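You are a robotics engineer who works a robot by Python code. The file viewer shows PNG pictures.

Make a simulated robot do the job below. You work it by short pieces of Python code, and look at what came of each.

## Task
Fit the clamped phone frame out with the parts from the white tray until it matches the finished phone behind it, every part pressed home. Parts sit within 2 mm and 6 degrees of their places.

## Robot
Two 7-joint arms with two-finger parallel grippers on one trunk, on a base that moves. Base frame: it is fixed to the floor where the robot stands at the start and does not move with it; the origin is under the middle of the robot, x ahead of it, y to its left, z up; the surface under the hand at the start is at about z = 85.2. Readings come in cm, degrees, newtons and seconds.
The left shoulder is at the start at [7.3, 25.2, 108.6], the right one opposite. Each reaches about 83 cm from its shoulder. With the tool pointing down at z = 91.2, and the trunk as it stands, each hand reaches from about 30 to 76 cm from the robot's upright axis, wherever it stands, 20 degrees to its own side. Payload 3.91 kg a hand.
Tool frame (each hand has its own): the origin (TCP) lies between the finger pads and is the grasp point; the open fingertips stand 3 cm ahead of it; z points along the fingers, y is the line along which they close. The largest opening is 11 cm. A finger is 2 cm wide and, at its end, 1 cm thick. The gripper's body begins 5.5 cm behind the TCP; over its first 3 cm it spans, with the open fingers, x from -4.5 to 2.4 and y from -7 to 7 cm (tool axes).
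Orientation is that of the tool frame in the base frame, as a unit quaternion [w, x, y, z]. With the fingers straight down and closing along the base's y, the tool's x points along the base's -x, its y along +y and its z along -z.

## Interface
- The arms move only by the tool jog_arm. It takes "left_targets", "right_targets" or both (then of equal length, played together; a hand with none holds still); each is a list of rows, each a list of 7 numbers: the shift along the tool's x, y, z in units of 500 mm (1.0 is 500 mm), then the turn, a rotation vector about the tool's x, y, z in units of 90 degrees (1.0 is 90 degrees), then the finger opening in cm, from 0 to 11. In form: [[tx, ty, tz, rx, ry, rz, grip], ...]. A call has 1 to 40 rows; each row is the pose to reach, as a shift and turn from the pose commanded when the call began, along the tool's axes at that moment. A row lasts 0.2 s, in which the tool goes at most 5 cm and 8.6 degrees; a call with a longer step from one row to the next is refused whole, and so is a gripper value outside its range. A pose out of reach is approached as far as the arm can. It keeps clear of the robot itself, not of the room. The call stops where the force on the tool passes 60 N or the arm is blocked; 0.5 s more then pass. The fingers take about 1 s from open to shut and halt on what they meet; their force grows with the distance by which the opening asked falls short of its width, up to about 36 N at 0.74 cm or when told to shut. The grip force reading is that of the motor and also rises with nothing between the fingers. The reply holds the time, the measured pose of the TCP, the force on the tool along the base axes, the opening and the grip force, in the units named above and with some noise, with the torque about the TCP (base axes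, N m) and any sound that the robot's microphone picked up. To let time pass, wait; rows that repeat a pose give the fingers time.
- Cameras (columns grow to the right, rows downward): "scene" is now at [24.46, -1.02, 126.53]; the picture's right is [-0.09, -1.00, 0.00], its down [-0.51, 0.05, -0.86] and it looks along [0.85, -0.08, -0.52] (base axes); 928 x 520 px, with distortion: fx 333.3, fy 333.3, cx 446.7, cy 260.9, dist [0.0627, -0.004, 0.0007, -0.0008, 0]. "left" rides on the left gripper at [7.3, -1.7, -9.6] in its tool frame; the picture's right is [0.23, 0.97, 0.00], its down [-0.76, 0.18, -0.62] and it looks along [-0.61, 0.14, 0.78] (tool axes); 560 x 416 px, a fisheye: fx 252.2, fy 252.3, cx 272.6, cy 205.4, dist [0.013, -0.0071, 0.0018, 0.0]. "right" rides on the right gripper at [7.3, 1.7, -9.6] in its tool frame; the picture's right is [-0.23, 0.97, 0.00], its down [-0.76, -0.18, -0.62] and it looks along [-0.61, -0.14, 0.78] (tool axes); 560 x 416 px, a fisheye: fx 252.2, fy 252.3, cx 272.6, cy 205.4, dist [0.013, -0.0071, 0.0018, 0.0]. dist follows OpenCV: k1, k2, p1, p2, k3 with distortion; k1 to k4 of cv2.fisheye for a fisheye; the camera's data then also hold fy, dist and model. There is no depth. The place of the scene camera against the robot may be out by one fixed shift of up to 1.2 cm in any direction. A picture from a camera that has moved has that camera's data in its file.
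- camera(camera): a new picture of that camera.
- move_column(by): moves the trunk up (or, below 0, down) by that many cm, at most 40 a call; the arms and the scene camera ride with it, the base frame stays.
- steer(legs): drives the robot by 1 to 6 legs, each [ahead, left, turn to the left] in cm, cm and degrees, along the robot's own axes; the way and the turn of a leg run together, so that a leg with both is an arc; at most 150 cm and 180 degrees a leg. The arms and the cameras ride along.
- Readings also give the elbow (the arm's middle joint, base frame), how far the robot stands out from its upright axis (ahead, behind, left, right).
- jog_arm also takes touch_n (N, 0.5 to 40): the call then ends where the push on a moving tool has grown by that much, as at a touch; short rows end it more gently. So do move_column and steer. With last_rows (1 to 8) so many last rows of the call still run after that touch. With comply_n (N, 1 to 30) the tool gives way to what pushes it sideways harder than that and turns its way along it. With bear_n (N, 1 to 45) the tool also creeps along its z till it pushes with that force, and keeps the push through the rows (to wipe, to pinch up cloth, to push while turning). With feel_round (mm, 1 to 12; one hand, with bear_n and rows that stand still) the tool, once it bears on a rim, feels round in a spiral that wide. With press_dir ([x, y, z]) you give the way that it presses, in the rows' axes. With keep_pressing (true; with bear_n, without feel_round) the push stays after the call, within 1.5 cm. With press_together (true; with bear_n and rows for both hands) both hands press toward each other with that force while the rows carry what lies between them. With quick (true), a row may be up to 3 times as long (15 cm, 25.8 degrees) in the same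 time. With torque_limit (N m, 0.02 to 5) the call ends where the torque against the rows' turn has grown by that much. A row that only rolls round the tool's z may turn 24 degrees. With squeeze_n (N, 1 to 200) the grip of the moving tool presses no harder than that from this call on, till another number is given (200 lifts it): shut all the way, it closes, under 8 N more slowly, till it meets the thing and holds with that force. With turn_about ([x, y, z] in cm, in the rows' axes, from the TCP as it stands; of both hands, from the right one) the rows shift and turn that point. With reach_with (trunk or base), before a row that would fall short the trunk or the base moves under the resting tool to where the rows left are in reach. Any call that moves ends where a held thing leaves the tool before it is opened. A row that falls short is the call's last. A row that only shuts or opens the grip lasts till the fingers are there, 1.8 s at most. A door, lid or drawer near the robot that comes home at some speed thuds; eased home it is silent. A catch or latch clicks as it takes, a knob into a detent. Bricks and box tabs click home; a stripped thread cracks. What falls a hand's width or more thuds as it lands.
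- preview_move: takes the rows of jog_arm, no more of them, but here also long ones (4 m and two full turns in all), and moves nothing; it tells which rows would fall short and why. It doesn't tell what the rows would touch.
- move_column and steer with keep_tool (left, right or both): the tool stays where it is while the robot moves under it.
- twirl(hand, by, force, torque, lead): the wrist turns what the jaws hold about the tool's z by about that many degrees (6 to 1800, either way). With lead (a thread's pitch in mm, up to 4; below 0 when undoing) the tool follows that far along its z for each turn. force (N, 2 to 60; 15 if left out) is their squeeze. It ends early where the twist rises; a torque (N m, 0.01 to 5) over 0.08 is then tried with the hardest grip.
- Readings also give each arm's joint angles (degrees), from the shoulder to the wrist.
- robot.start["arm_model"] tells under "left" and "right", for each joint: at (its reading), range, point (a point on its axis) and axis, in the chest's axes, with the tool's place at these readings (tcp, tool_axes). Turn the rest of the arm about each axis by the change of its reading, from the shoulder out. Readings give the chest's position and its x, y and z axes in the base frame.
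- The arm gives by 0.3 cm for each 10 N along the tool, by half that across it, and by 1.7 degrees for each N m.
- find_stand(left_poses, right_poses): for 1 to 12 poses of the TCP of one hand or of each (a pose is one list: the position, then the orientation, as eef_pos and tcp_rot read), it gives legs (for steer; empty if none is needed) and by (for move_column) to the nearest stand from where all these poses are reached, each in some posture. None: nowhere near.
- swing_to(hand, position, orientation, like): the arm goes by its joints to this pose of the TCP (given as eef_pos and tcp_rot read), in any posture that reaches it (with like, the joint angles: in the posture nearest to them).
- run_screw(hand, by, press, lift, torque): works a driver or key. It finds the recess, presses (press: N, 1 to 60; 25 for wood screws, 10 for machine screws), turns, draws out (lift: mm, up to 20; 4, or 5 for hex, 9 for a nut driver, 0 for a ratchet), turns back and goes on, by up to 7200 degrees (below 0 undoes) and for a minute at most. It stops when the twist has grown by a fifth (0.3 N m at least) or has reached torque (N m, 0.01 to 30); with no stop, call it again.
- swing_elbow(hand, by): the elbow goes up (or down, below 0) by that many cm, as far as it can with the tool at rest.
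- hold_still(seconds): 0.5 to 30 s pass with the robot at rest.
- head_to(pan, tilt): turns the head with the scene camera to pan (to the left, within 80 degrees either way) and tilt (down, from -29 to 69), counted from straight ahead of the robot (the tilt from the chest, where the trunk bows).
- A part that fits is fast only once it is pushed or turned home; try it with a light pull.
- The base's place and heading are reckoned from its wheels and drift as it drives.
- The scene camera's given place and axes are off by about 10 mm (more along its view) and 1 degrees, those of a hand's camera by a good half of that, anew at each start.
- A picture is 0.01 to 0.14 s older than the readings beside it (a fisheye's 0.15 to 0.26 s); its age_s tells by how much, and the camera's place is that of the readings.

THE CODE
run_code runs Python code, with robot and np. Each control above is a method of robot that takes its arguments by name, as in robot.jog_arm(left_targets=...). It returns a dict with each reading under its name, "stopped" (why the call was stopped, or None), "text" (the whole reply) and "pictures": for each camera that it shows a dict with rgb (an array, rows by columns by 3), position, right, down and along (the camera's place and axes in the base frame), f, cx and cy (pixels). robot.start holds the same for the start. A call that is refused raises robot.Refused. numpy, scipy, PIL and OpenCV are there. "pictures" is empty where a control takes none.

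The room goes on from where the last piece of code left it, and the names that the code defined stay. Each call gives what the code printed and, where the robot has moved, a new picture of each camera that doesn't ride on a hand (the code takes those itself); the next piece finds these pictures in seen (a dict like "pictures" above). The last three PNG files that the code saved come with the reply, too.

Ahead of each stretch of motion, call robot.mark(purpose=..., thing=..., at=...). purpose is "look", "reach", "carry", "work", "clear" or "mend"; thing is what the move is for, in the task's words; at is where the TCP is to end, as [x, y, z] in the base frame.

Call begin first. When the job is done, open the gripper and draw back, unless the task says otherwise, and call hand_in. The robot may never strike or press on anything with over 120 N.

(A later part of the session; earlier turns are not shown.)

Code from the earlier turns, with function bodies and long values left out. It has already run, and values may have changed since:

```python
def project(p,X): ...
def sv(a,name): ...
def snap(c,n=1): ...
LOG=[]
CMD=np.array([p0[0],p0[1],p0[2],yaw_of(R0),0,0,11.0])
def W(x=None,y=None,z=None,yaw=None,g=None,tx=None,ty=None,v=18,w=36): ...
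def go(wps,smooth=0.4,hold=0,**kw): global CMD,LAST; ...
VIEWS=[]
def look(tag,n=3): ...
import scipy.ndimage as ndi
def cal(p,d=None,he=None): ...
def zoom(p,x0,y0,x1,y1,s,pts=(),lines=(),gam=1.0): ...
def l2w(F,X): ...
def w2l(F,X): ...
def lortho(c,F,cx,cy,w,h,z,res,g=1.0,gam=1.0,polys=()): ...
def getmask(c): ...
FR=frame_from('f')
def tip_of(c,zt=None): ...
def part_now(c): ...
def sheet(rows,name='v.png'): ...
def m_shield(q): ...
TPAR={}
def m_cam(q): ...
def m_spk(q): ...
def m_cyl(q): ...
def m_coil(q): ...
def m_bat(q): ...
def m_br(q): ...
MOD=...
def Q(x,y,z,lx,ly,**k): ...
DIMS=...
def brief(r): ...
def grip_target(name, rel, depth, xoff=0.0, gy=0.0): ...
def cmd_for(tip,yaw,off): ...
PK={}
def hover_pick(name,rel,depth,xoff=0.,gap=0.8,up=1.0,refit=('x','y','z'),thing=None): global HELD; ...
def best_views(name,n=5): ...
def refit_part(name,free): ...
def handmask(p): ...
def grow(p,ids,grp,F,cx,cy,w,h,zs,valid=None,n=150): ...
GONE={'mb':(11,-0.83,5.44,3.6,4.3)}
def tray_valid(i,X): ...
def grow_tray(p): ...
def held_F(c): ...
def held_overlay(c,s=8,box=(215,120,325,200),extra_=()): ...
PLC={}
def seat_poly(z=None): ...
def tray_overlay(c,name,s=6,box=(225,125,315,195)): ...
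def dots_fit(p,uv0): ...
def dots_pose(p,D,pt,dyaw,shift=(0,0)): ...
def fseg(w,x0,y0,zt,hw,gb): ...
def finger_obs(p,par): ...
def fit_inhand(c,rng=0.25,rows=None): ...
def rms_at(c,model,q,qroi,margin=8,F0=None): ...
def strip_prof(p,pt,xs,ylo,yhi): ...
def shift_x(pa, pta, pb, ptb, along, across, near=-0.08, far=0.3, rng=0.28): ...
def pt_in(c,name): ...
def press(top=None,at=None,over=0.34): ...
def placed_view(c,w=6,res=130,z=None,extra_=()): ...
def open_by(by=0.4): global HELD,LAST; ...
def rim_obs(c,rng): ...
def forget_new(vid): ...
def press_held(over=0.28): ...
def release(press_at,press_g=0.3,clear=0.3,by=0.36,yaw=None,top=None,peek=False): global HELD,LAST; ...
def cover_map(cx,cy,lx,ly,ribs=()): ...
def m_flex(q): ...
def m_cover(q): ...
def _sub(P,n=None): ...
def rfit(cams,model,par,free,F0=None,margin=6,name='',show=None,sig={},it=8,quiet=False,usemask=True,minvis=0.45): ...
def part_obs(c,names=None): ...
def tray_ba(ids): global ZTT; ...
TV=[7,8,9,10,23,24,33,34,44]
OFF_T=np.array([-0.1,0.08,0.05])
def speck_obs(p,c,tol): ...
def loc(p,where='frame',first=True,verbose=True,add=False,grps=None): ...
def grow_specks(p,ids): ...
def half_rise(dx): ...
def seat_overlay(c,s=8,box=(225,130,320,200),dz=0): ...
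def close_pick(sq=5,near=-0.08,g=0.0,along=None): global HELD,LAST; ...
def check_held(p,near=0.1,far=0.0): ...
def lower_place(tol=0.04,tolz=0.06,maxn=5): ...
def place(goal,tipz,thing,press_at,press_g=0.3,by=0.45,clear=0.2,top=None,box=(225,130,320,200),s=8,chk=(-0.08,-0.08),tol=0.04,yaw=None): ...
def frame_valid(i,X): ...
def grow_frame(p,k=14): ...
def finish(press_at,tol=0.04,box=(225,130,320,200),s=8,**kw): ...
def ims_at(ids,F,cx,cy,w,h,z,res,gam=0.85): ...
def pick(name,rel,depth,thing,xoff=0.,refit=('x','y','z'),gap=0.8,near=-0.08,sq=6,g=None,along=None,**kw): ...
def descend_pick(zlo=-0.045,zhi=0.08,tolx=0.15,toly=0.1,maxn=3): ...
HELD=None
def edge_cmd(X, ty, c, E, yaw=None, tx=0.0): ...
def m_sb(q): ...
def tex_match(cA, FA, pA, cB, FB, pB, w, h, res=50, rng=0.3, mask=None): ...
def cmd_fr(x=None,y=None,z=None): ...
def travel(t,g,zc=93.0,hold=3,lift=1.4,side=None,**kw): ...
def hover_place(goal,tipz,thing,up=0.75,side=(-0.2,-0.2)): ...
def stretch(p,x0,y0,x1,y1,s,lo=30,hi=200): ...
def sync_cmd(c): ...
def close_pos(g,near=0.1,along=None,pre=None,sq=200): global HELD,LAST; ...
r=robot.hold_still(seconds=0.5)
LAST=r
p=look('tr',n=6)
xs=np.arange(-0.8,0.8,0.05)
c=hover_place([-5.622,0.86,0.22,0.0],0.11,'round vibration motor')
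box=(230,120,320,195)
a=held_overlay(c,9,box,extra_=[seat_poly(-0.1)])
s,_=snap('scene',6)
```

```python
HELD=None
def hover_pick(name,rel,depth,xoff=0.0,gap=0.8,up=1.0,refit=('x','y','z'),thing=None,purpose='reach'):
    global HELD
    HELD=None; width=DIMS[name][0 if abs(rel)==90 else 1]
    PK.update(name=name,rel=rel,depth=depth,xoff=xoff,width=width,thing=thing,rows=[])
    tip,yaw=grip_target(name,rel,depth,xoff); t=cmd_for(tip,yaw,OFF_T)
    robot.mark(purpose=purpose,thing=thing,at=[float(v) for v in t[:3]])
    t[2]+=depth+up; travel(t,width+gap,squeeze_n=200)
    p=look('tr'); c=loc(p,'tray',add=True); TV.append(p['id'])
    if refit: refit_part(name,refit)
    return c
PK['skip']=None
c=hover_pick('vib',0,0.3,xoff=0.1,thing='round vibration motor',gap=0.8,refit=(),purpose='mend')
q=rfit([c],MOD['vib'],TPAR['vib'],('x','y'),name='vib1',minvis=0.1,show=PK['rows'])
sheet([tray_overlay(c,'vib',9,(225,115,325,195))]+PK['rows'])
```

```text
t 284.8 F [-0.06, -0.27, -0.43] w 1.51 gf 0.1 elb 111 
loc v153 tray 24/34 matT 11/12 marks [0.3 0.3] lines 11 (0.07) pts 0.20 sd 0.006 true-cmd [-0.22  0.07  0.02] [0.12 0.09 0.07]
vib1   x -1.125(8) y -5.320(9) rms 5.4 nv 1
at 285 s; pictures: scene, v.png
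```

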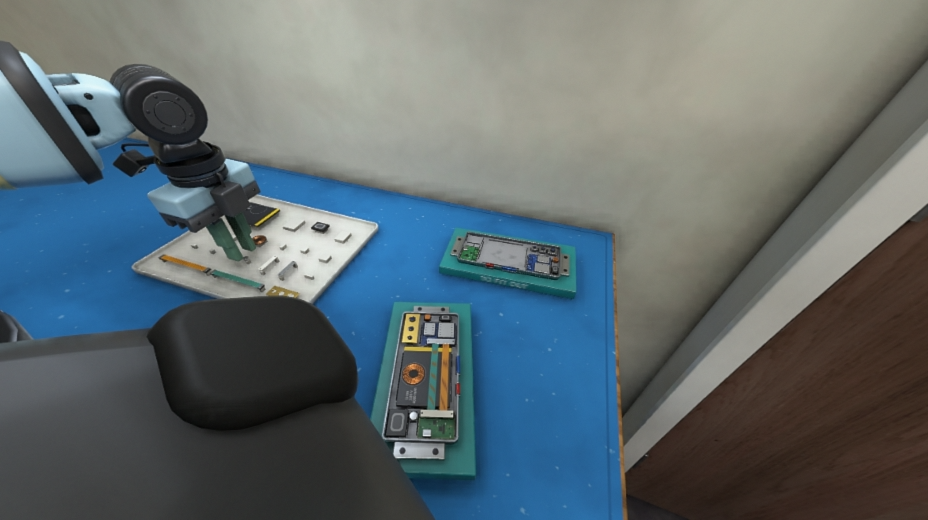

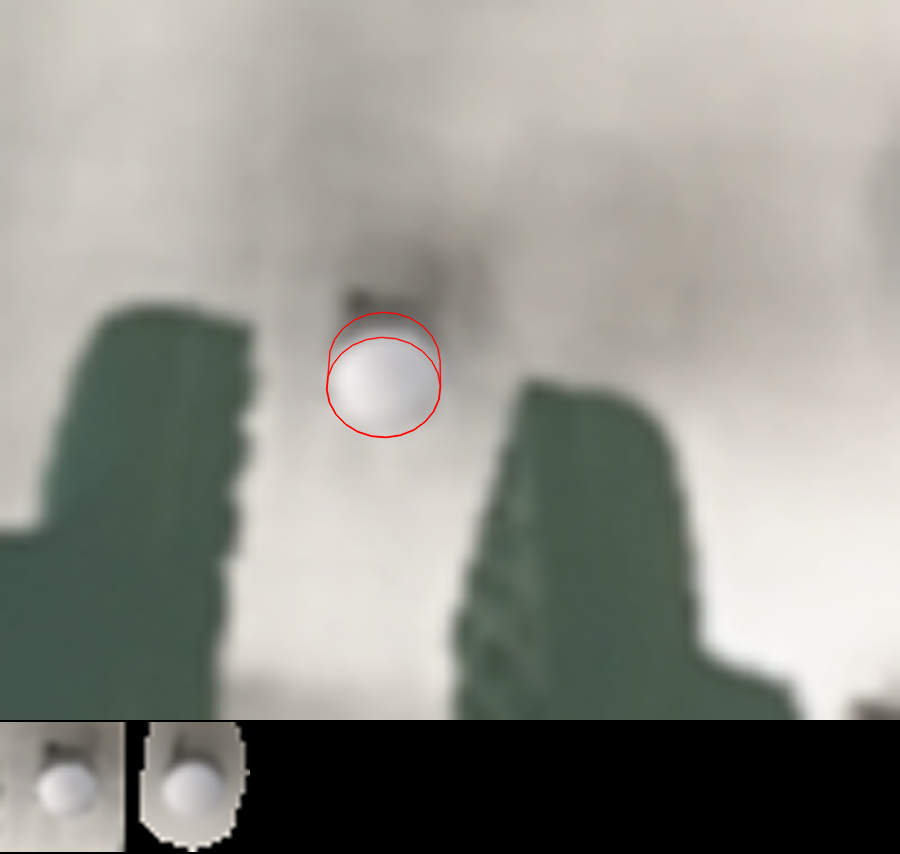

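```python
TPAR['vib'].update(x=q['x'],y=q['y']); PK['xoff']=0.03; PK['rows']=[]
c=descend_pick(zlo=-0.05,zhi=0.08,tolx=0.17,toly=0.07)
q=rfit([c],MOD['vib'],TPAR['vib'],('x','y'),name='vib1',minvis=0.1); TPAR['vib'].update(x=(q['x']+TPAR['vib']['x'])/2,y=(q['y']+TPAR['vib']['y'])/2)
g0=GONE['vib']; PK['skip']='vib'; c=close_pick(sq=8,near=0.1); PK['skip']=None; GONE['vib']=g0; print(HELD['pt'],HELD['w'])
for v,pt in ((VIEWS[HELD['pre']],pt_in(cal(VIEWS[HELD['pre']]),'vib')),(VIEWS[-1],HELD['pt'])):
    print(strip_prof(v,pt,xs,-0.12,0.15).mean(1).round().astype(int))
```

```text
t 286.3 F [0.5, 0.21, 0.15] w 1.51 gf 0.1 elb 111 
grip err (tool x,y) 0.044 -0.015 dz 0.052 yaw -0.08
vib1   x -1.117(8) y -5.329(7) rms 5.6 nv 1
t 287.7 F [-0.07, -0.04, 0.05] w 0.67 gf 18.1 elb 111 
pre [ 0.13  -0.002  2.848] closed [0.127 0.001 2.852]
shift -0.10 ncc 0.90
held [0.077 0.018 2.763]
depth 0.437
[0.077 0.018 2.763] 0.67
[186 184 182 180 179 178 177 177 179 181 184 187 188 188 187 186 186 187 185 183 181 174 158 132 102  84  76  72  67  63  61  60]
[171 171 171 172 171 169 167 164 160 155 150 147 144 143 141 139 135 128 123 120 116 108  96  80  64  54  50  50  51  49  46  45]
at 288 s; pictures: scene, v.png
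```

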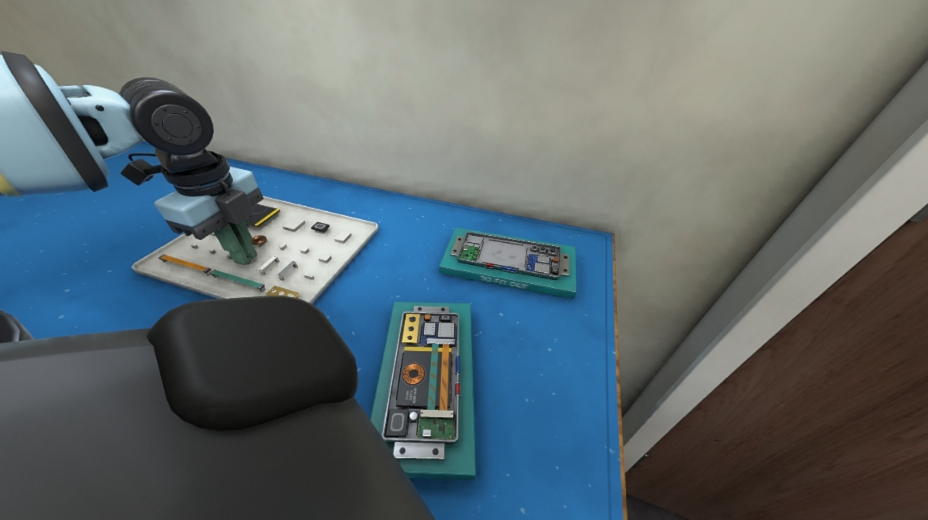

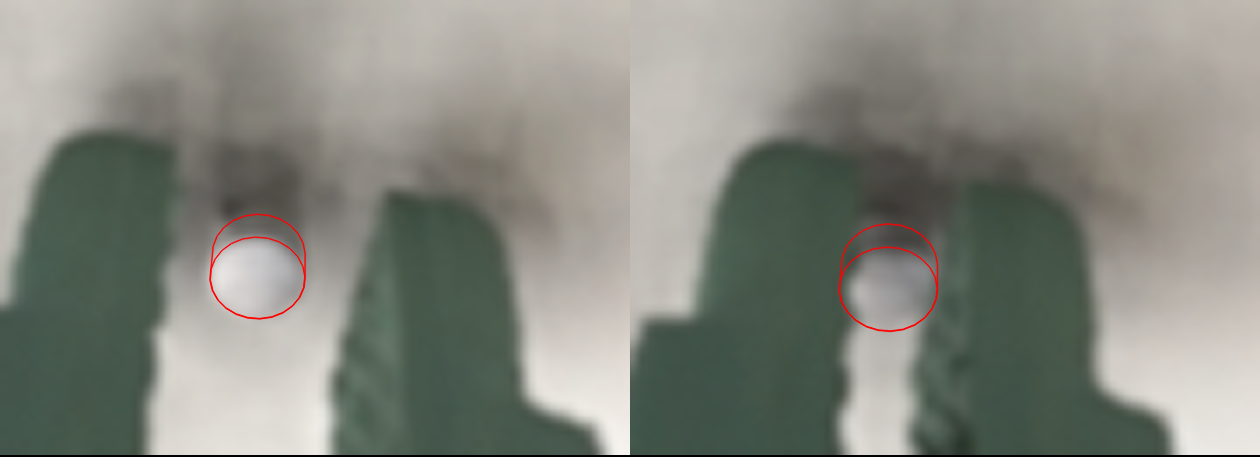

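```python
HELD['pt'][0]=0.09; HELD['pt'][2]=2.725; PLC['stage']=0.02
c=hover_place([-5.622,0.86,0.22,0.0],0.06,'round vibration motor'); dx,sc=check_held(VIEWS[-1],0.05,0.0)
box=(230,120,320,195); a=held_overlay(c,9,box,extra_=[seat_poly(-0.1)])
print(strip_prof(VIEWS[-1],HELD['pt'],xs,-0.12,0.15).mean(1).round().astype(int))
sv(a,'v.png')
```

```text
t 291.6 F [-0.44, -0.31, 0.07] w 0.67 gf 18.7 elb 107 
release top z 0.54, drop 0.32
loc v156 frame 4/4 mat 14/16 marks [0.2 0.8] lines 22 (0.17) pts 0.07 sd 0.007 true-cmd [-0.17  0.03 -0.22] [-0.1  -0.06 -0.26]
part at [-5.688  0.641  1.108 -0.258] err [ 0.066  0.219 -0.573  0.258] tip z 0.633 tilt [-0.096 -0.074]
in-hand check: shift 0.22 ncc 0.70 w 0.67
[139 139 139 138 137 136 135 134 131 121 102  81  66  60  59  58  57  55  53  51  49  47  46  44  41  38  35  34  34  33  32  31]
at 292 s; pictures: scene, v.png
```

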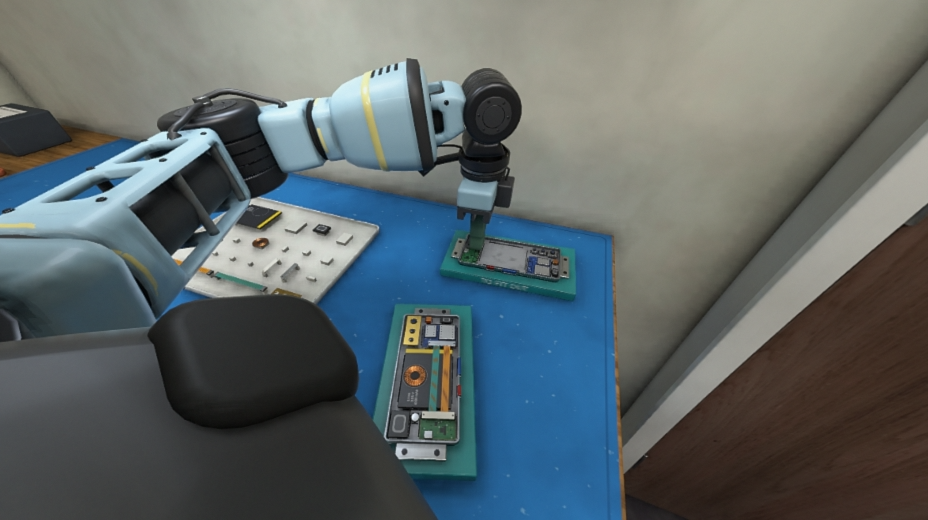

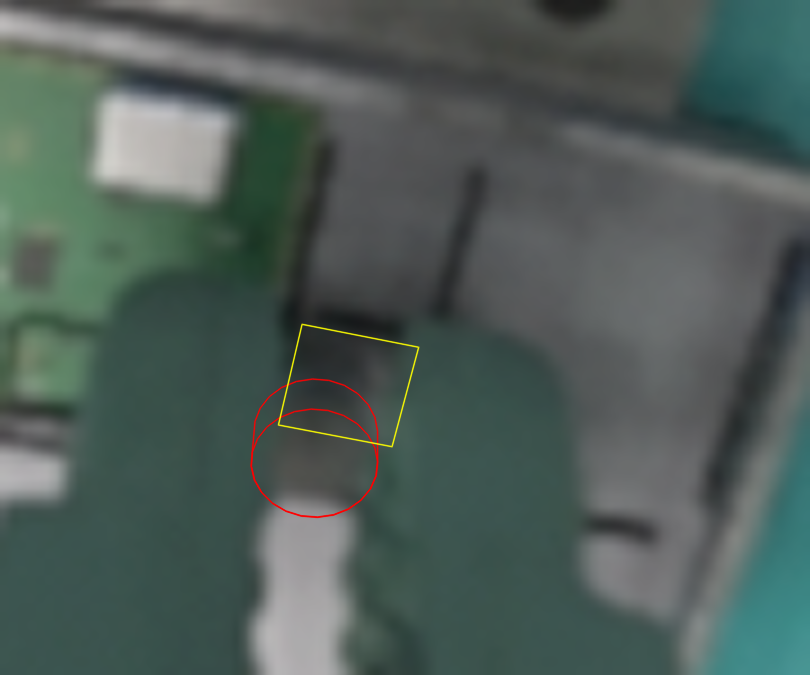

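```python
p=look('fr',n=16); c=loc(p,verbose=False)
sv(np.hstack([stretch(VIEWS[HELD['view']],245,140,290,190,14,30,200),stretch(p,245,140,290,190,14,20,95),stretch(VIEWS[152],245,140,290,190,14,20,95)]),'v.png')
s,_=snap('scene',6); sv(zoom(s,450,220,510,270,14,gam=0.7),'c.png')
```

```text
at 292 s; pictures: v.png, c.png
```

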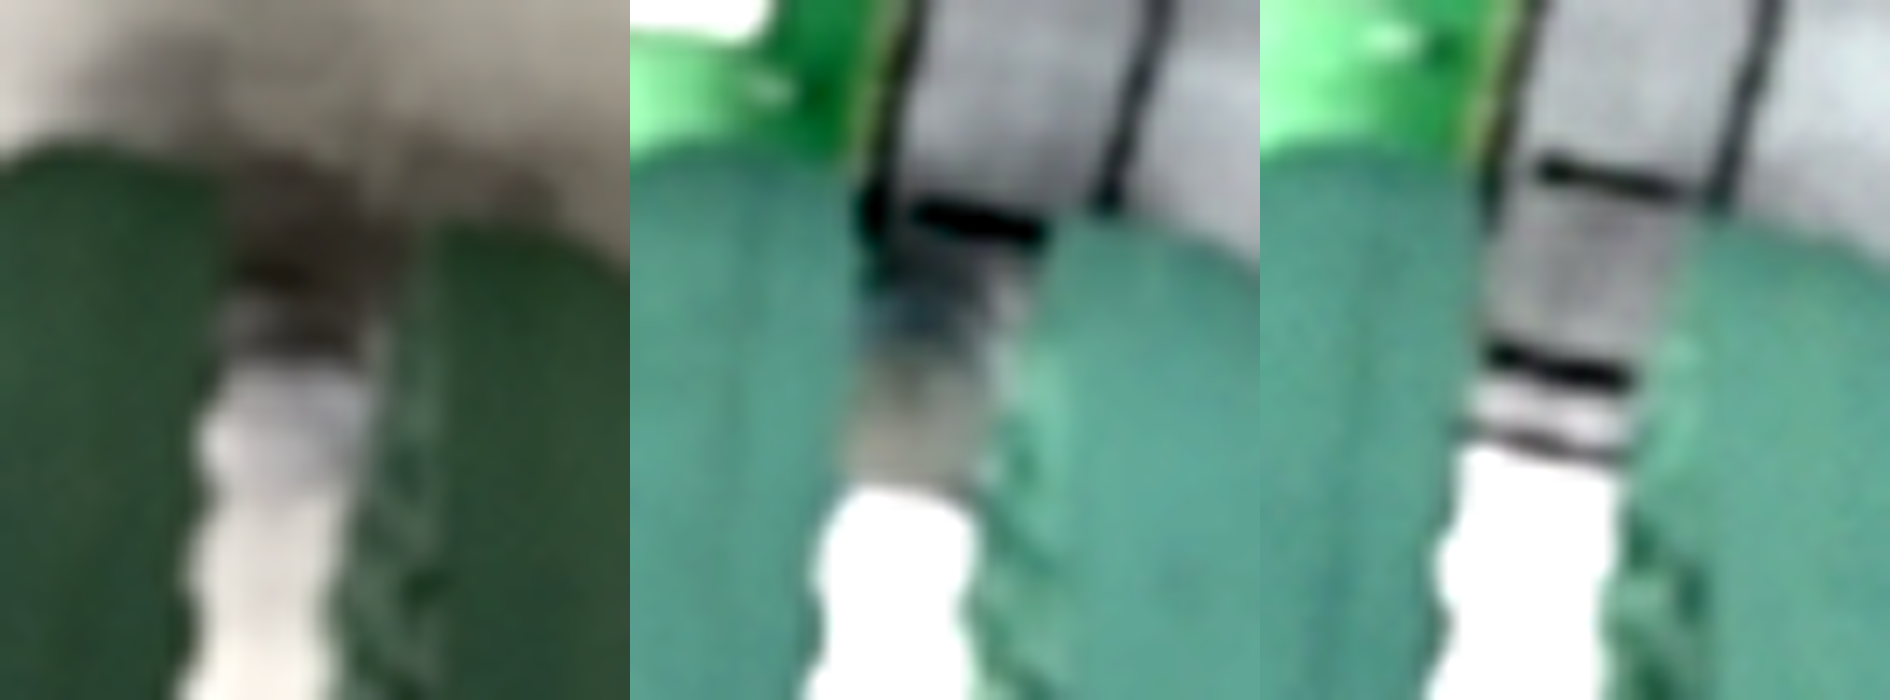

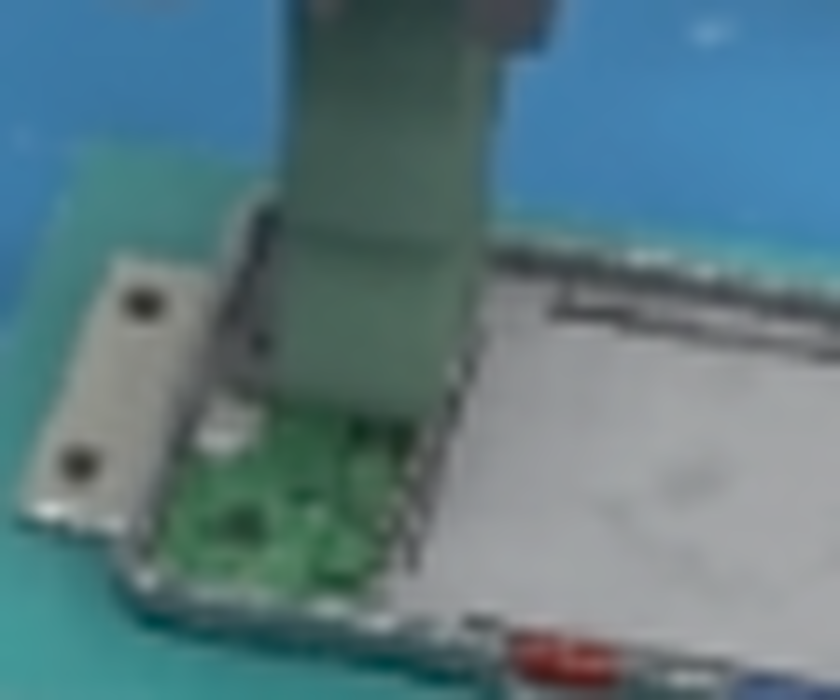

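```python
HELD['pt'][0]=0.12; HELD['pt'][2]=2.86; PLC['rel'][2]=0.06+0.34
pH=p
c=lower_place(tol=0.04,tolz=0.06,maxn=1)
p=look('fr',n=16); c=loc(p,verbose=False); print(part_now(c)-PLC['rel'])
sv(np.hstack([stretch(pH,245,140,290,190,14,20,95),stretch(p,245,140,290,190,14,20,95),held_overlay(c,14,(245,140,290,190),extra_=[seat_poly(-0.1)])]),'v.png')
```

```text
off [-0.035 -0.042  0.13  -0.274] tip z 0.190 Fz 0.71 
[-0.035 -0.041  0.13  -0.274]
at 293 s; pictures: scene, v.png
```

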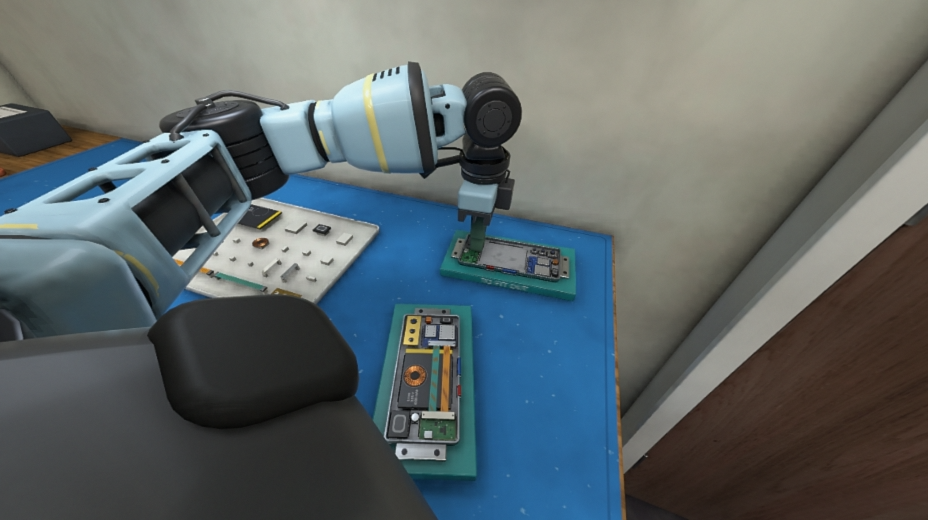

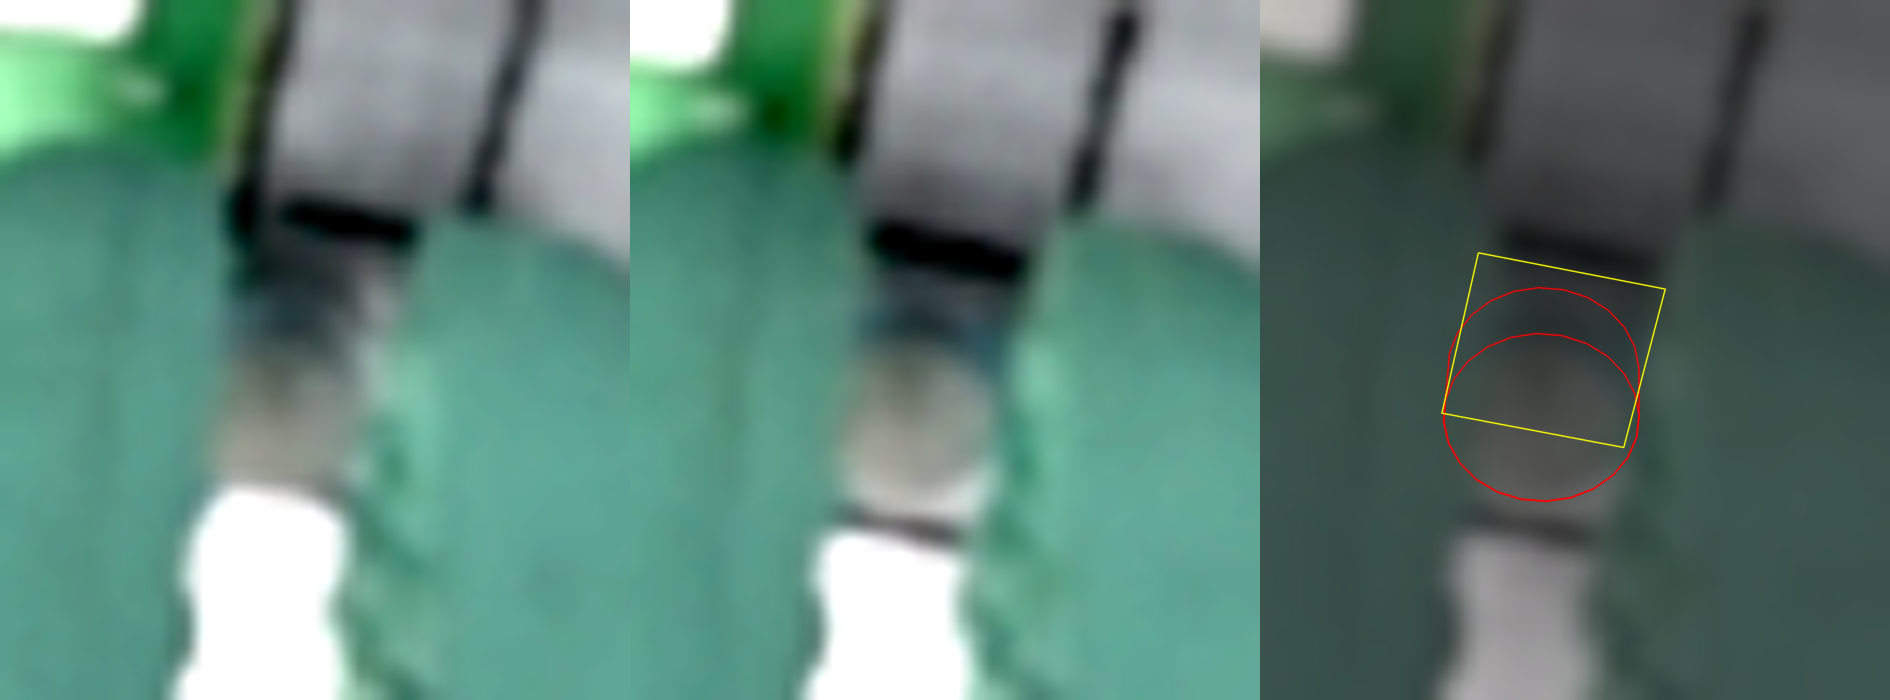

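```python
c=lower_place(tol=0.03,tolz=0.06,maxn=1)
if np.abs(part_now(c)-PLC['rel'])[:2].max()<0.045:
    c=release([-5.62,0.86],press_g=0.0,clear=0.12,by=0.45,peek=True,top=0.4)
    cp=cal(VIEWS[PLC['peek']]); sv(np.hstack([seat_overlay(cp,12,(240,140,295,190)),stretch(cp,240,140,295,190,12,20,140)]),'v.png')
```

```text
off [ 0.062 -0.015  0.033 -0.271] tip z 0.093 Fz -0.15
at 294 s; pictures: scene
```

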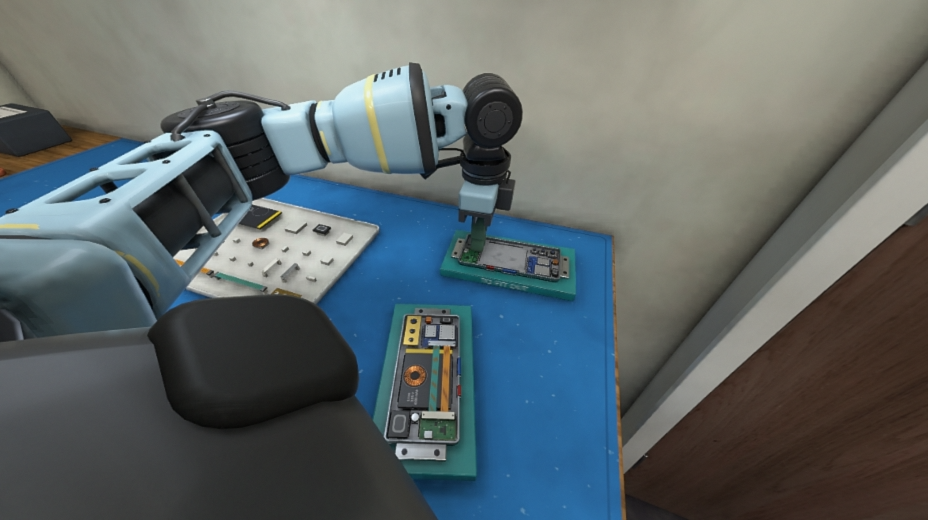

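```python
a=w2l(FR,CMD[:3]); B=cmd_fr(a[0]-0.06,a[1]+0.005,a[2]-0.03)
go([W(*B,v=1)],smooth=0.1,hold=3); p=look('fr'); c=loc(p,verbose=False); print(part_now(c)-PLC['rel'],w2l(FR,tip_of(c)))
if np.abs(part_now(c)-PLC['rel'])[:2].max()<0.05:
    c=release([-5.62,0.86],press_g=0.0,clear=0.12,by=0.45,peek=True,top=0.4)
    cp=cal(VIEWS[PLC['peek']]); sv(np.hstack([seat_overlay(cp,12,(240,140,295,190)),stretch(cp,240,140,295,190,12,20,140)]),'v.png')
```

```text
t 295.1 F [0.0, 0.04, -0.14] w 0.67 gf 17.9 elb 106 
[-0.066  0.06   0.032 -0.256] [-5.628  0.92   0.092]
at 295 s; pictures: scene
```

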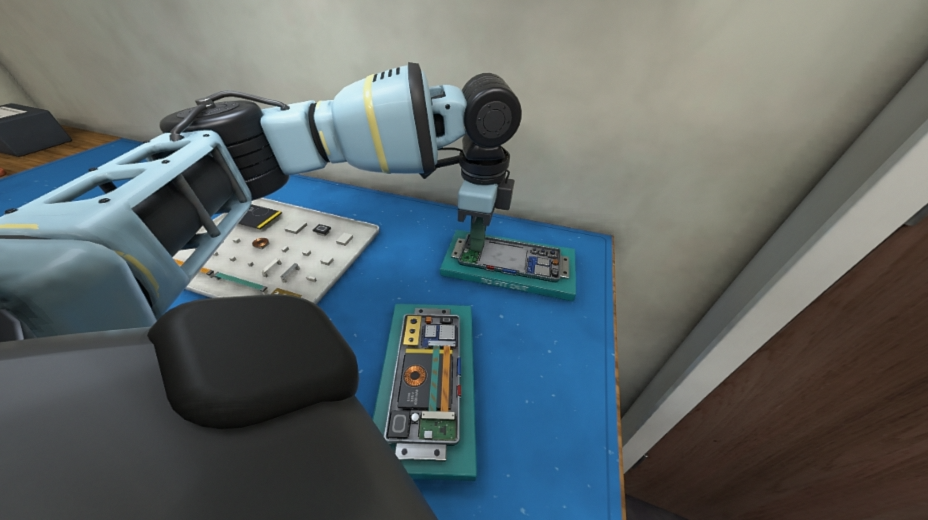

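```python
for v in VIEWS[156:]:
    c=cal(v); print(v['id'],'cmd',w2l(FR,v['cmd'][:3]).round(3),'%.2f'%v['cmd'][3],'true-cmd',(w2l(FR,c['tp'])-w2l(FR,v['cmd'][:3])).round(3),'off',(part_now(c)-PLC['rel']).round(3),v['q'],v['chest'][0])
am=robot.start['arm_model']['left']; print(am.keys() if isinstance(am,dict) else type(am)); print(am)
```

```text
156 cmd [-5.636  0.785  4.05 ] -110.40 true-cmd [ 0.034 -0.166 -0.217] off [-0.096 -0.218  0.573 -0.258] [111.2, 61.4, -75.3, 97.6, 86.4, -96.9, -20.2] [8.97, -7.51, 109.8]
157 cmd [-5.636  0.785  4.05 ] -110.40 true-cmd [ 0.035 -0.165 -0.218] off [-0.096 -0.218  0.571 -0.256] [111.2, 61.4, -75.3, 97.6, 86.4, -96.9, -20.2] [8.97, -7.51, 109.8]
158 cmd [-5.54   1.002  3.499] -110.40 true-cmd [-0.    -0.207 -0.108] off [-0.035 -0.042  0.13  -0.274] [110.7, 61.2, -75.4, 97.2, 86.1, -96.3, -20.5] [8.97, -7.51, 109.8]
159 cmd [-5.54   1.002  3.499] -110.40 true-cmd [-0.    -0.207 -0.108] off [-0.035 -0.041  0.13  -0.274] [110.7, 61.2, -75.4, 97.2, 86.1, -96.3, -20.5] [8.97, -7.51, 109.8]
160 cmd [-5.512  1.035  3.369] -110.40 true-cmd [ 0.068 -0.213 -0.076] off [ 0.062 -0.015  0.033 -0.271] [110.7, 61.0, -75.4, 97.0, 86.0, -96.2, -20.5] [8.97, -7.51, 109.8]
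161 cmd [-5.572  1.04   3.339] -110.40 true-cmd [-0.    -0.143 -0.047] off [-0.066  0.06   0.032 -0.256] [110.6, 61.2, -75.4, 97.0, 86.0, -96.2, -20.7] [8.97, -7.51, 109.8]
dict_keys(['at', 'range', 'point', 'axis', 'slides', 'tcp', 'tool_axes'])
{'at': [142.05, 32.15, -62.99, 115.58, 125.75, -113.83, 95.67], 'range': [[-66.0, 170.0], [-23.0, 147.0], [-147.0, 147.0], [2.0, 144.0], [-164.0, 164.0], [-115.0, 115.0], [-172.0, 172.0]], 'point': [[2.0, 18.2, 0.0], [2.0, 25.2, 0.0], [7.2, 30.51, 6.67], [19.13, 40.64, 24.18], [17.65, 32.16, 29.79], [11.7, 13.15, 36.07], [14.51, 13.15, 31.35]], 'axis': [[0.0, -1.0, 0.0], [-0.7885, 0.0, 0.615], [-0.5207, -0.5321, -0.6677], [0.8511, -0.3845, -0.3573], [0.2849, 0.9101, -0.3009], [-0.8551, 0.0994, -0.5088], [-0.5113, 0.0002, 0.8594]], 'slides': [False, False, False, False, False, False, False], 'tcp': [21.42, 13.15, 19.75], 'tool_axes': [[-0.8594, 0.0006, -0.5113], [0.0006, 1.0, 0.0002], [0.5113, -0.0002, -0.8594]]}
at 295 s; pictures: none, as the robot has not moved
```

```python
def wiggle(A,B):
    A=cmd_fr(*A); B=cmd_fr(*B)
    go([W(*A,v=1),W(A[0],A[1],A[2]+0.001,v=0.003),W(*B,v=1)],smooth=0.1,hold=3)
    p=look('fr'); c=loc(p,verbose=False); print(part_now(c)-PLC['rel'],w2l(FR,tip_of(c)),p['q']); return c
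c=wiggle((-5.385,0.925,3.34),(-5.508,0.993,3.339))
if np.abs(part_now(c)-PLC['rel'])[:2].max()<0.05:
    c=release([-5.62,0.86],press_g=0.0,clear=0.12,by=0.45,peek=True,top=0.4)
    cp=cal(VIEWS[PLC['peek']]); sv(np.hstack([seat_overlay(cp,12,(240,140,295,190)),stretch(cp,240,140,295,190,12,20,140)]),'v.png')
```

```text
t 296.6 F [0.1, -0.11, 0.06] w 0.67 gf 18.7 elb 106 
[ 0.007 -0.04   0.034  0.215] [-5.554  0.821  0.094] [110.5, 61.1, -75.3, 97.1, 85.9, -96.3, -20.0]
t 297.6 F [-0.22, 0.03, 0.15] w 1.07 gf 0.1 elb 106 
after opening: picture shift 0.25 (= drop 0.43) ncc 0.76 tip moved [ 0.004 -0.004 -0.003]
t 299.5 F [0.01, 0.08, 0.14] w 0.01 gf 28.0 elb 107 
tip [-5.603  0.812  0.774]
at 300 s; pictures: scene, v.png
```

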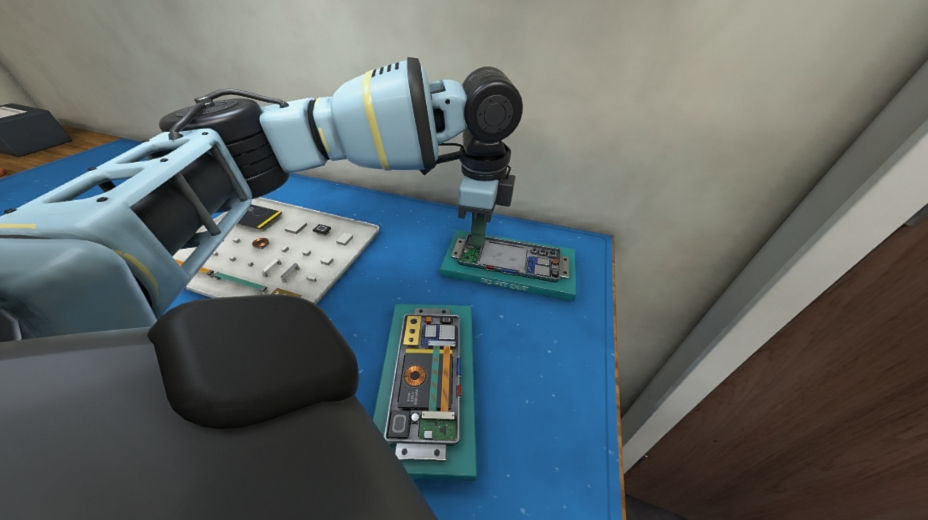

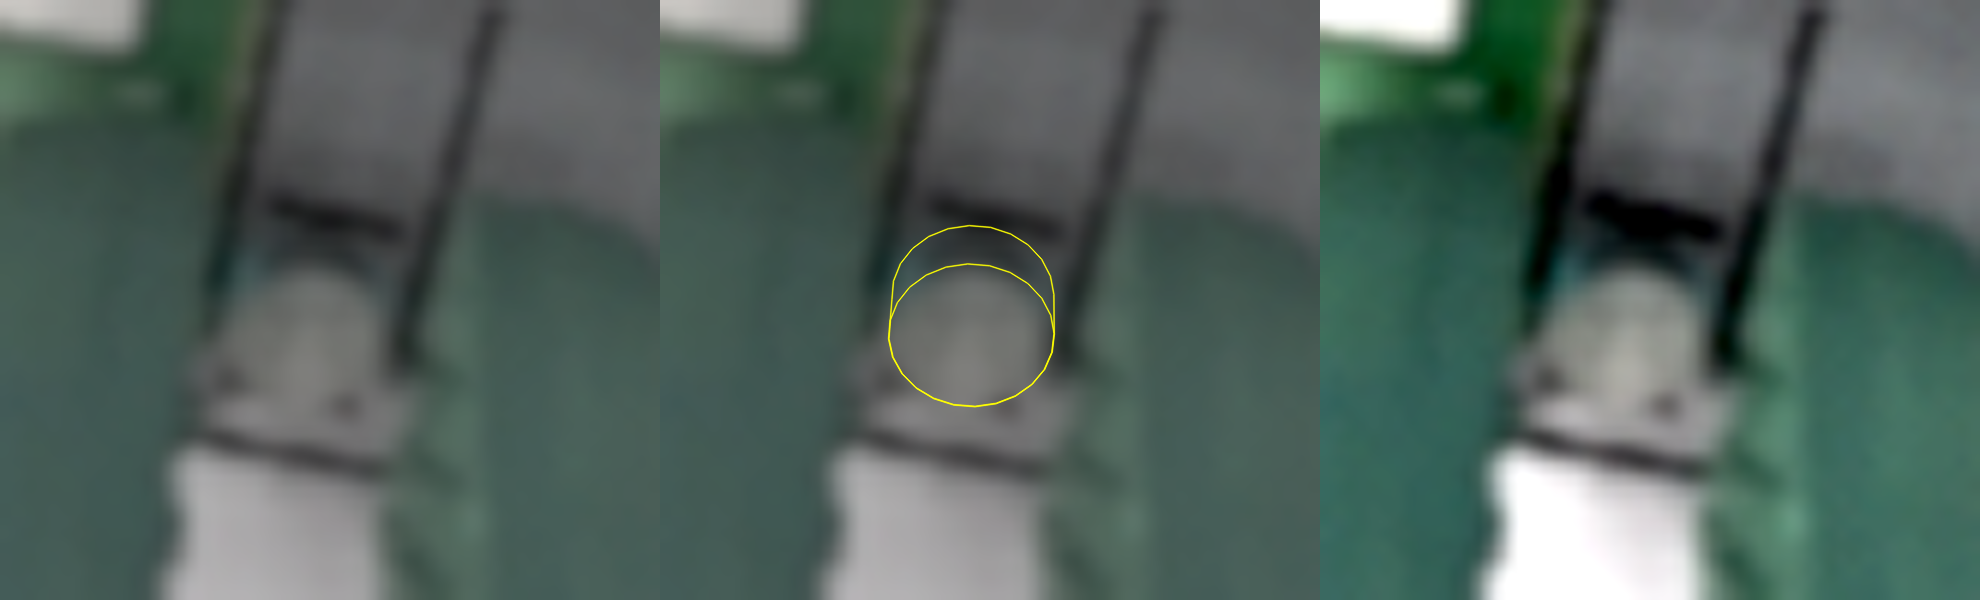

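```python
r=press(top=0.22,at=[-5.62,0.86])
```

```text
t 301.2 F [0.1, 1.0, 8.18] w 0.01 gf 27.9 elb 106 ['heard: snap']
pressed: tip [-5.692  0.954  0.159] M [0.06, 0.01, 0.02] HEARD snap
at 301 s; pictures: scene
```

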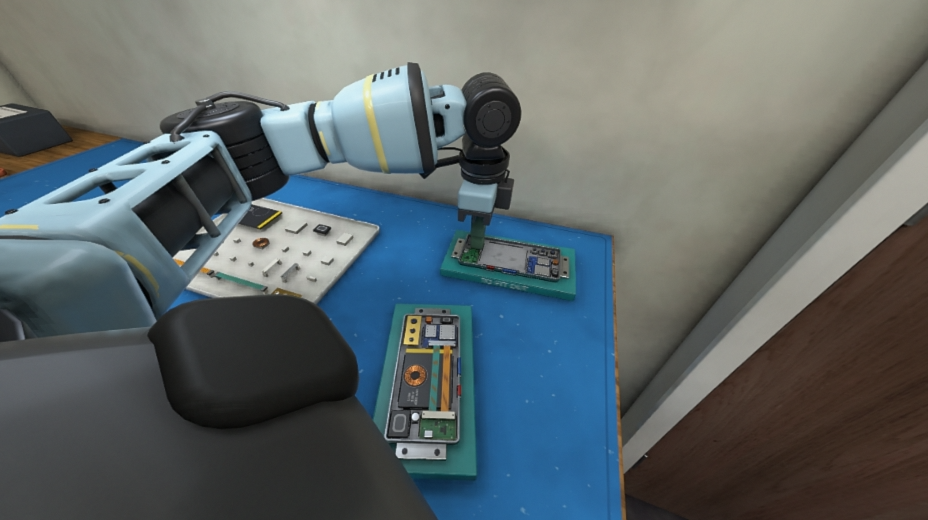

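```python
cover_map(-5.62,0.86,0.8,0.8,['vL','vR','vT','vB'])
def prof(c,F,axis,lo,hi,a,b,z):
    t=np.arange(lo,hi,0.01); s=np.linspace(a,b,25); T,S_=np.meshgrid(t,s,indexing='ij')
    P=np.stack([T,S_,np.full_like(T,z)],-1) if axis==0 else np.stack([S_,T,np.full_like(T,z)],-1)
    uv=project(c,l2w(F,P.reshape(-1,3))); g=c['rgb'].astype(float).mean(2)
    m=ndi.map_coordinates(getmask(c).astype(float),[uv[:,1],uv[:,0]],order=0).reshape(T.shape)
    v=ndi.map_coordinates(g,[uv[:,1],uv[:,0]],order=3).reshape(T.shape)
    ok=m.min(0)>0
    if ok.sum()<8: return None,None
    return t,v[:,ok].mean(1)
def dark_line(c,F,axis,at,a,b,z=-0.09,rng=0.12):
    t,v=prof(c,F,axis,at-0.25,at+0.25,a,b,z)
    if t is None: return None
    d2=ndi.gaussian_filter1d(v,3,order=2); k=np.where(np.abs(t-at)<rng)[0]; i=k[d2[k].argmax()]
    return t[i],d2[i]*9
for nm,ax,at,a,b in (('spL',1,3.48,-7.1,-5.5),('spR',1,1.336,-7.2,-6.3),('spT',0,-4.935,1.9,3.0),('spB',0,-7.68,1.9,3.0),('batL',1,2.98,-3.5,1.5),('batR',1,-3.0,-3.5,1.5),('batT',0,2.652,-1.5,1.8),('batB',0,-4.716,-1.5,1.8)):
    out=[]
    for i in (4,5,6,11,12,48,59,69,80,91,102,111,116,123,129,152):
        if VIEWS[i]['tag']!='fr' or 'd' not in VIEWS[i]: continue
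        r=dark_line(cal(VIEWS[i]),FR,ax,at,a,b)
        if r and r[1]>2: out.append('%d:%.2f(%.0f|%.0f)'%(i,r[0],r[1],w2l(FR,cal(VIEWS[i])['position'])[ax]-at))
    print(nm,' '.join(out))
sheet([np.hstack([lortho(cal(VIEWS[i]),FR,-6.3,2.4,3.6,3.6,-0.09,130,g=0.5,gam=0.7) for i in (102,116,6)])])
```

```text
spL 4:3.56(9|-4) 5:3.51(5|-8) 6:3.53(3|-10) 12:3.53(2|-12) 91:3.60(10|-2) 102:3.50(5|-8) 111:3.49(4|-9) 116:3.50(4|-9) 123:3.50(4|-9) 129:3.51(3|-6) 152:3.52(4|-4)
spR 4:1.35(16|-1) 5:1.34(15|-6) 6:1.33(8|-8) 12:1.32(7|-10) 102:1.33(14|-6) 111:1.33(15|-6) 116:1.33(12|-6) 123:1.33(11|-6) 129:1.33(6|-4) 152:1.34(6|-2)
spT 4:-4.95(11|0) 5:-4.94(11|6) 6:-4.93(7|3) 12:-4.88(4|11) 91:-4.94(18|1) 102:-4.94(12|-2) 111:-4.94(12|-2) 116:-4.94(10|-4) 123:-4.94(10|-7)
spB 5:-7.73(6|8) 6:-7.71(4|6) 12:-7.73(3|13) 102:-7.74(9|1) 111:-7.74(10|1) 116:-7.71(12|-2) 123:-7.64(4|-4)
batL 4:2.97(9|-3) 5:2.97(9|-7) 6:2.97(6|-9) 48:2.97(14|-4) 59:2.97(11|-6) 69:2.97(17|-2) 80:2.97(14|-2) 91:2.97(12|-2) 102:2.97(7|-8) 111:2.97(8|-8) 116:2.97(7|-8) 123:2.97(7|-8)
batR 4:-2.99(11|3) 5:-2.99(17|-1) 6:-3.00(14|-3) 12:-3.02(12|-6) 48:-2.99(22|2) 59:-2.99(19|-0) 69:-2.99(21|4) 80:-2.99(20|4) 91:-2.99(20|4) 102:-2.99(6|-2) 111:-3.00(7|-2) 129:-3.00(7|0) 152:-3.00(11|2)
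batT 4:2.64(10|-7) 5:2.65(13|-2) 6:2.65(10|-4) 48:2.64(14|-3) 59:2.65(13|-3) 69:2.65(17|-3) 80:2.64(15|-5) 91:2.65(11|-6) 102:2.64(8|-10) 111:2.64(8|-10)
batB 4:-4.72(12|0) 5:-4.71(14|5) 6:-4.70(10|3) 12:-4.71(6|11) 91:-4.71(20|1) 102:-4.71(13|-2) 111:-4.71(13|-2) 116:-4.72(10|-5) 123:-4.72(10|-7) 129:-4.60(2|-9)
at 301 s; pictures: v.png
```

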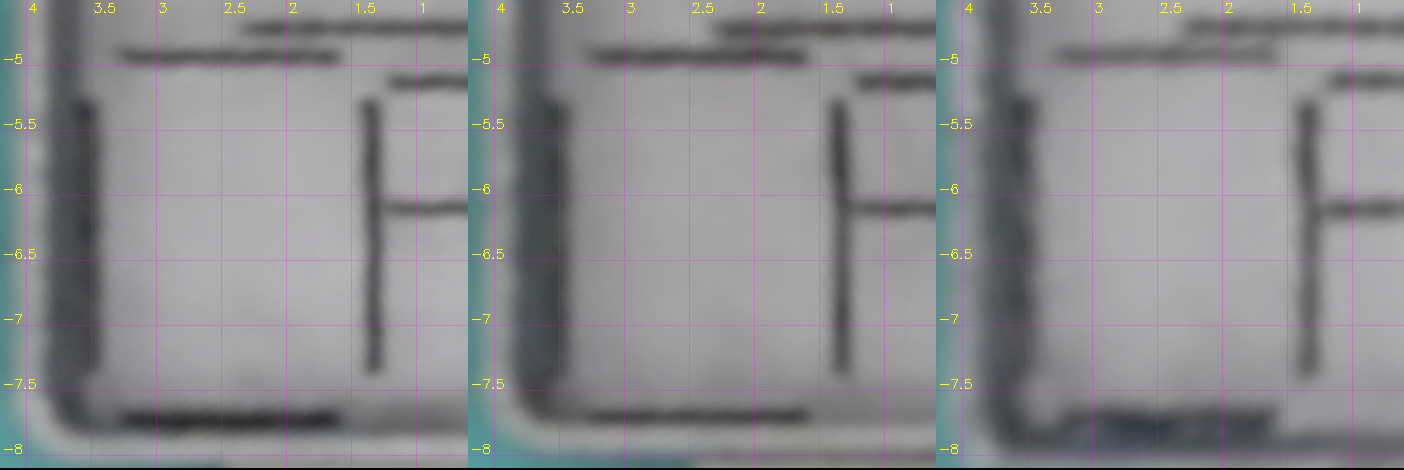

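```python
grow_frame(VIEWS[-1]); DIMS['spk']=(2.58,1.98)
PK['skip']=None
c=hover_pick('spk',0,0.2,xoff=0.0,thing='black loudspeaker',gap=0.8,refit=('x','y','z','lx','ly')); grow_tray(VIEWS[-1])
sheet([tray_overlay(c,'spk',8,(215,105,335,200))]+PK['rows'])
```

```text
grew frame 2
t 304.5 F [-0.03, 0.39, -0.44] w 2.78 gf 0.1 elb 110 
loc v166 tray 9/19 matT 10/11 marks [0.3 0.5 0.1] lines 5 (0.04) pts 0.30 sd 0.009 true-cmd [-0.15  0.13  0.08] [-0.18  0.15 -0.13]
spk[98, 66, 10, 125, 166] x 4.672(1) y 6.016(1) z 0.380(3) lx 2.529(3) ly 1.941(4) rms 7.3 nv 5
grew 8 5
at 305 s; pictures: scene, v.png
```

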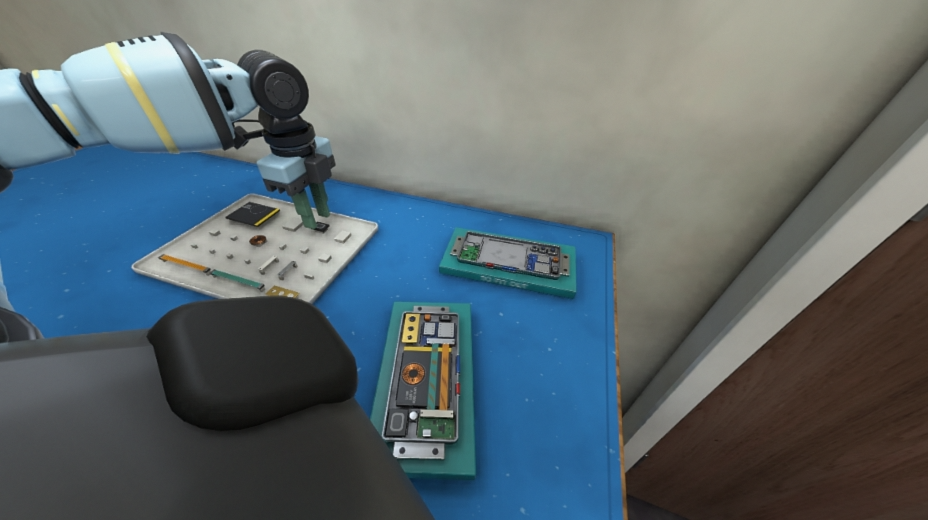

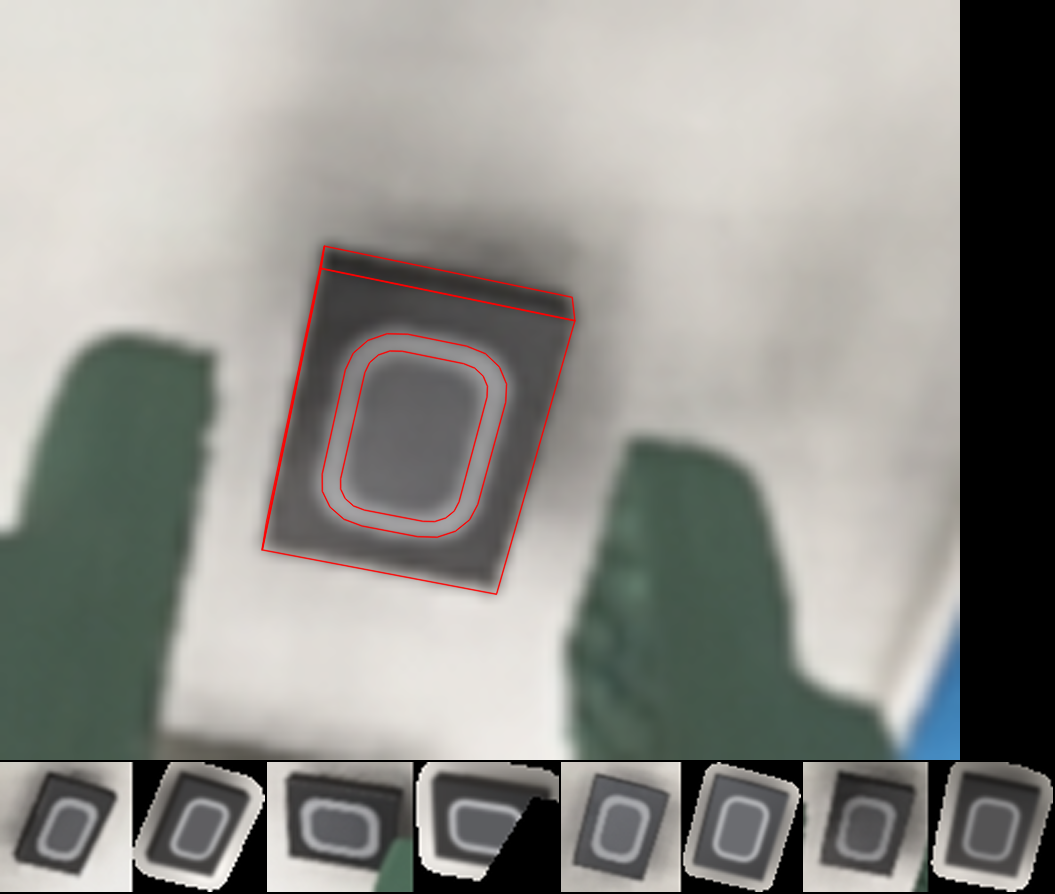

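```python
TPAR['spk'].update(z=0.39,x=TPAR['spk']['x']-0.004)
c=descend_pick(zlo=-0.04,zhi=0.08,tolx=0.2,toly=0.1); PK['skip']='spk'; c=close_pick(sq=6,near=-0.1); PK['skip']=None; print(HELD['pt'],HELD['w'])
q=rfit([c],MOD['spk'],TPAR['spk'],('x','y'),name='spk1',minvis=0.1)
```

```text
t 306.0 F [0.07, 0.23, 0.07] w 2.78 gf 0.1 elb 110 
grip err (tool x,y) 0.058 -0.016 dz 0.016 yaw 0.13
t 307.4 F [0.21, -0.11, -0.09] w 1.96 gf 5.9 elb 110 
pre [0.117 0.002 2.984] closed [0.115 0.003 2.988]
shift -0.01 ncc 0.99
held [0.11  0.018 2.977]
depth 0.223
[0.11  0.018 2.977] 1.96
spk1   x 4.666(4) y 6.027(6) rms 10.5 nv 1
at 307 s; pictures: scene, v.png
```

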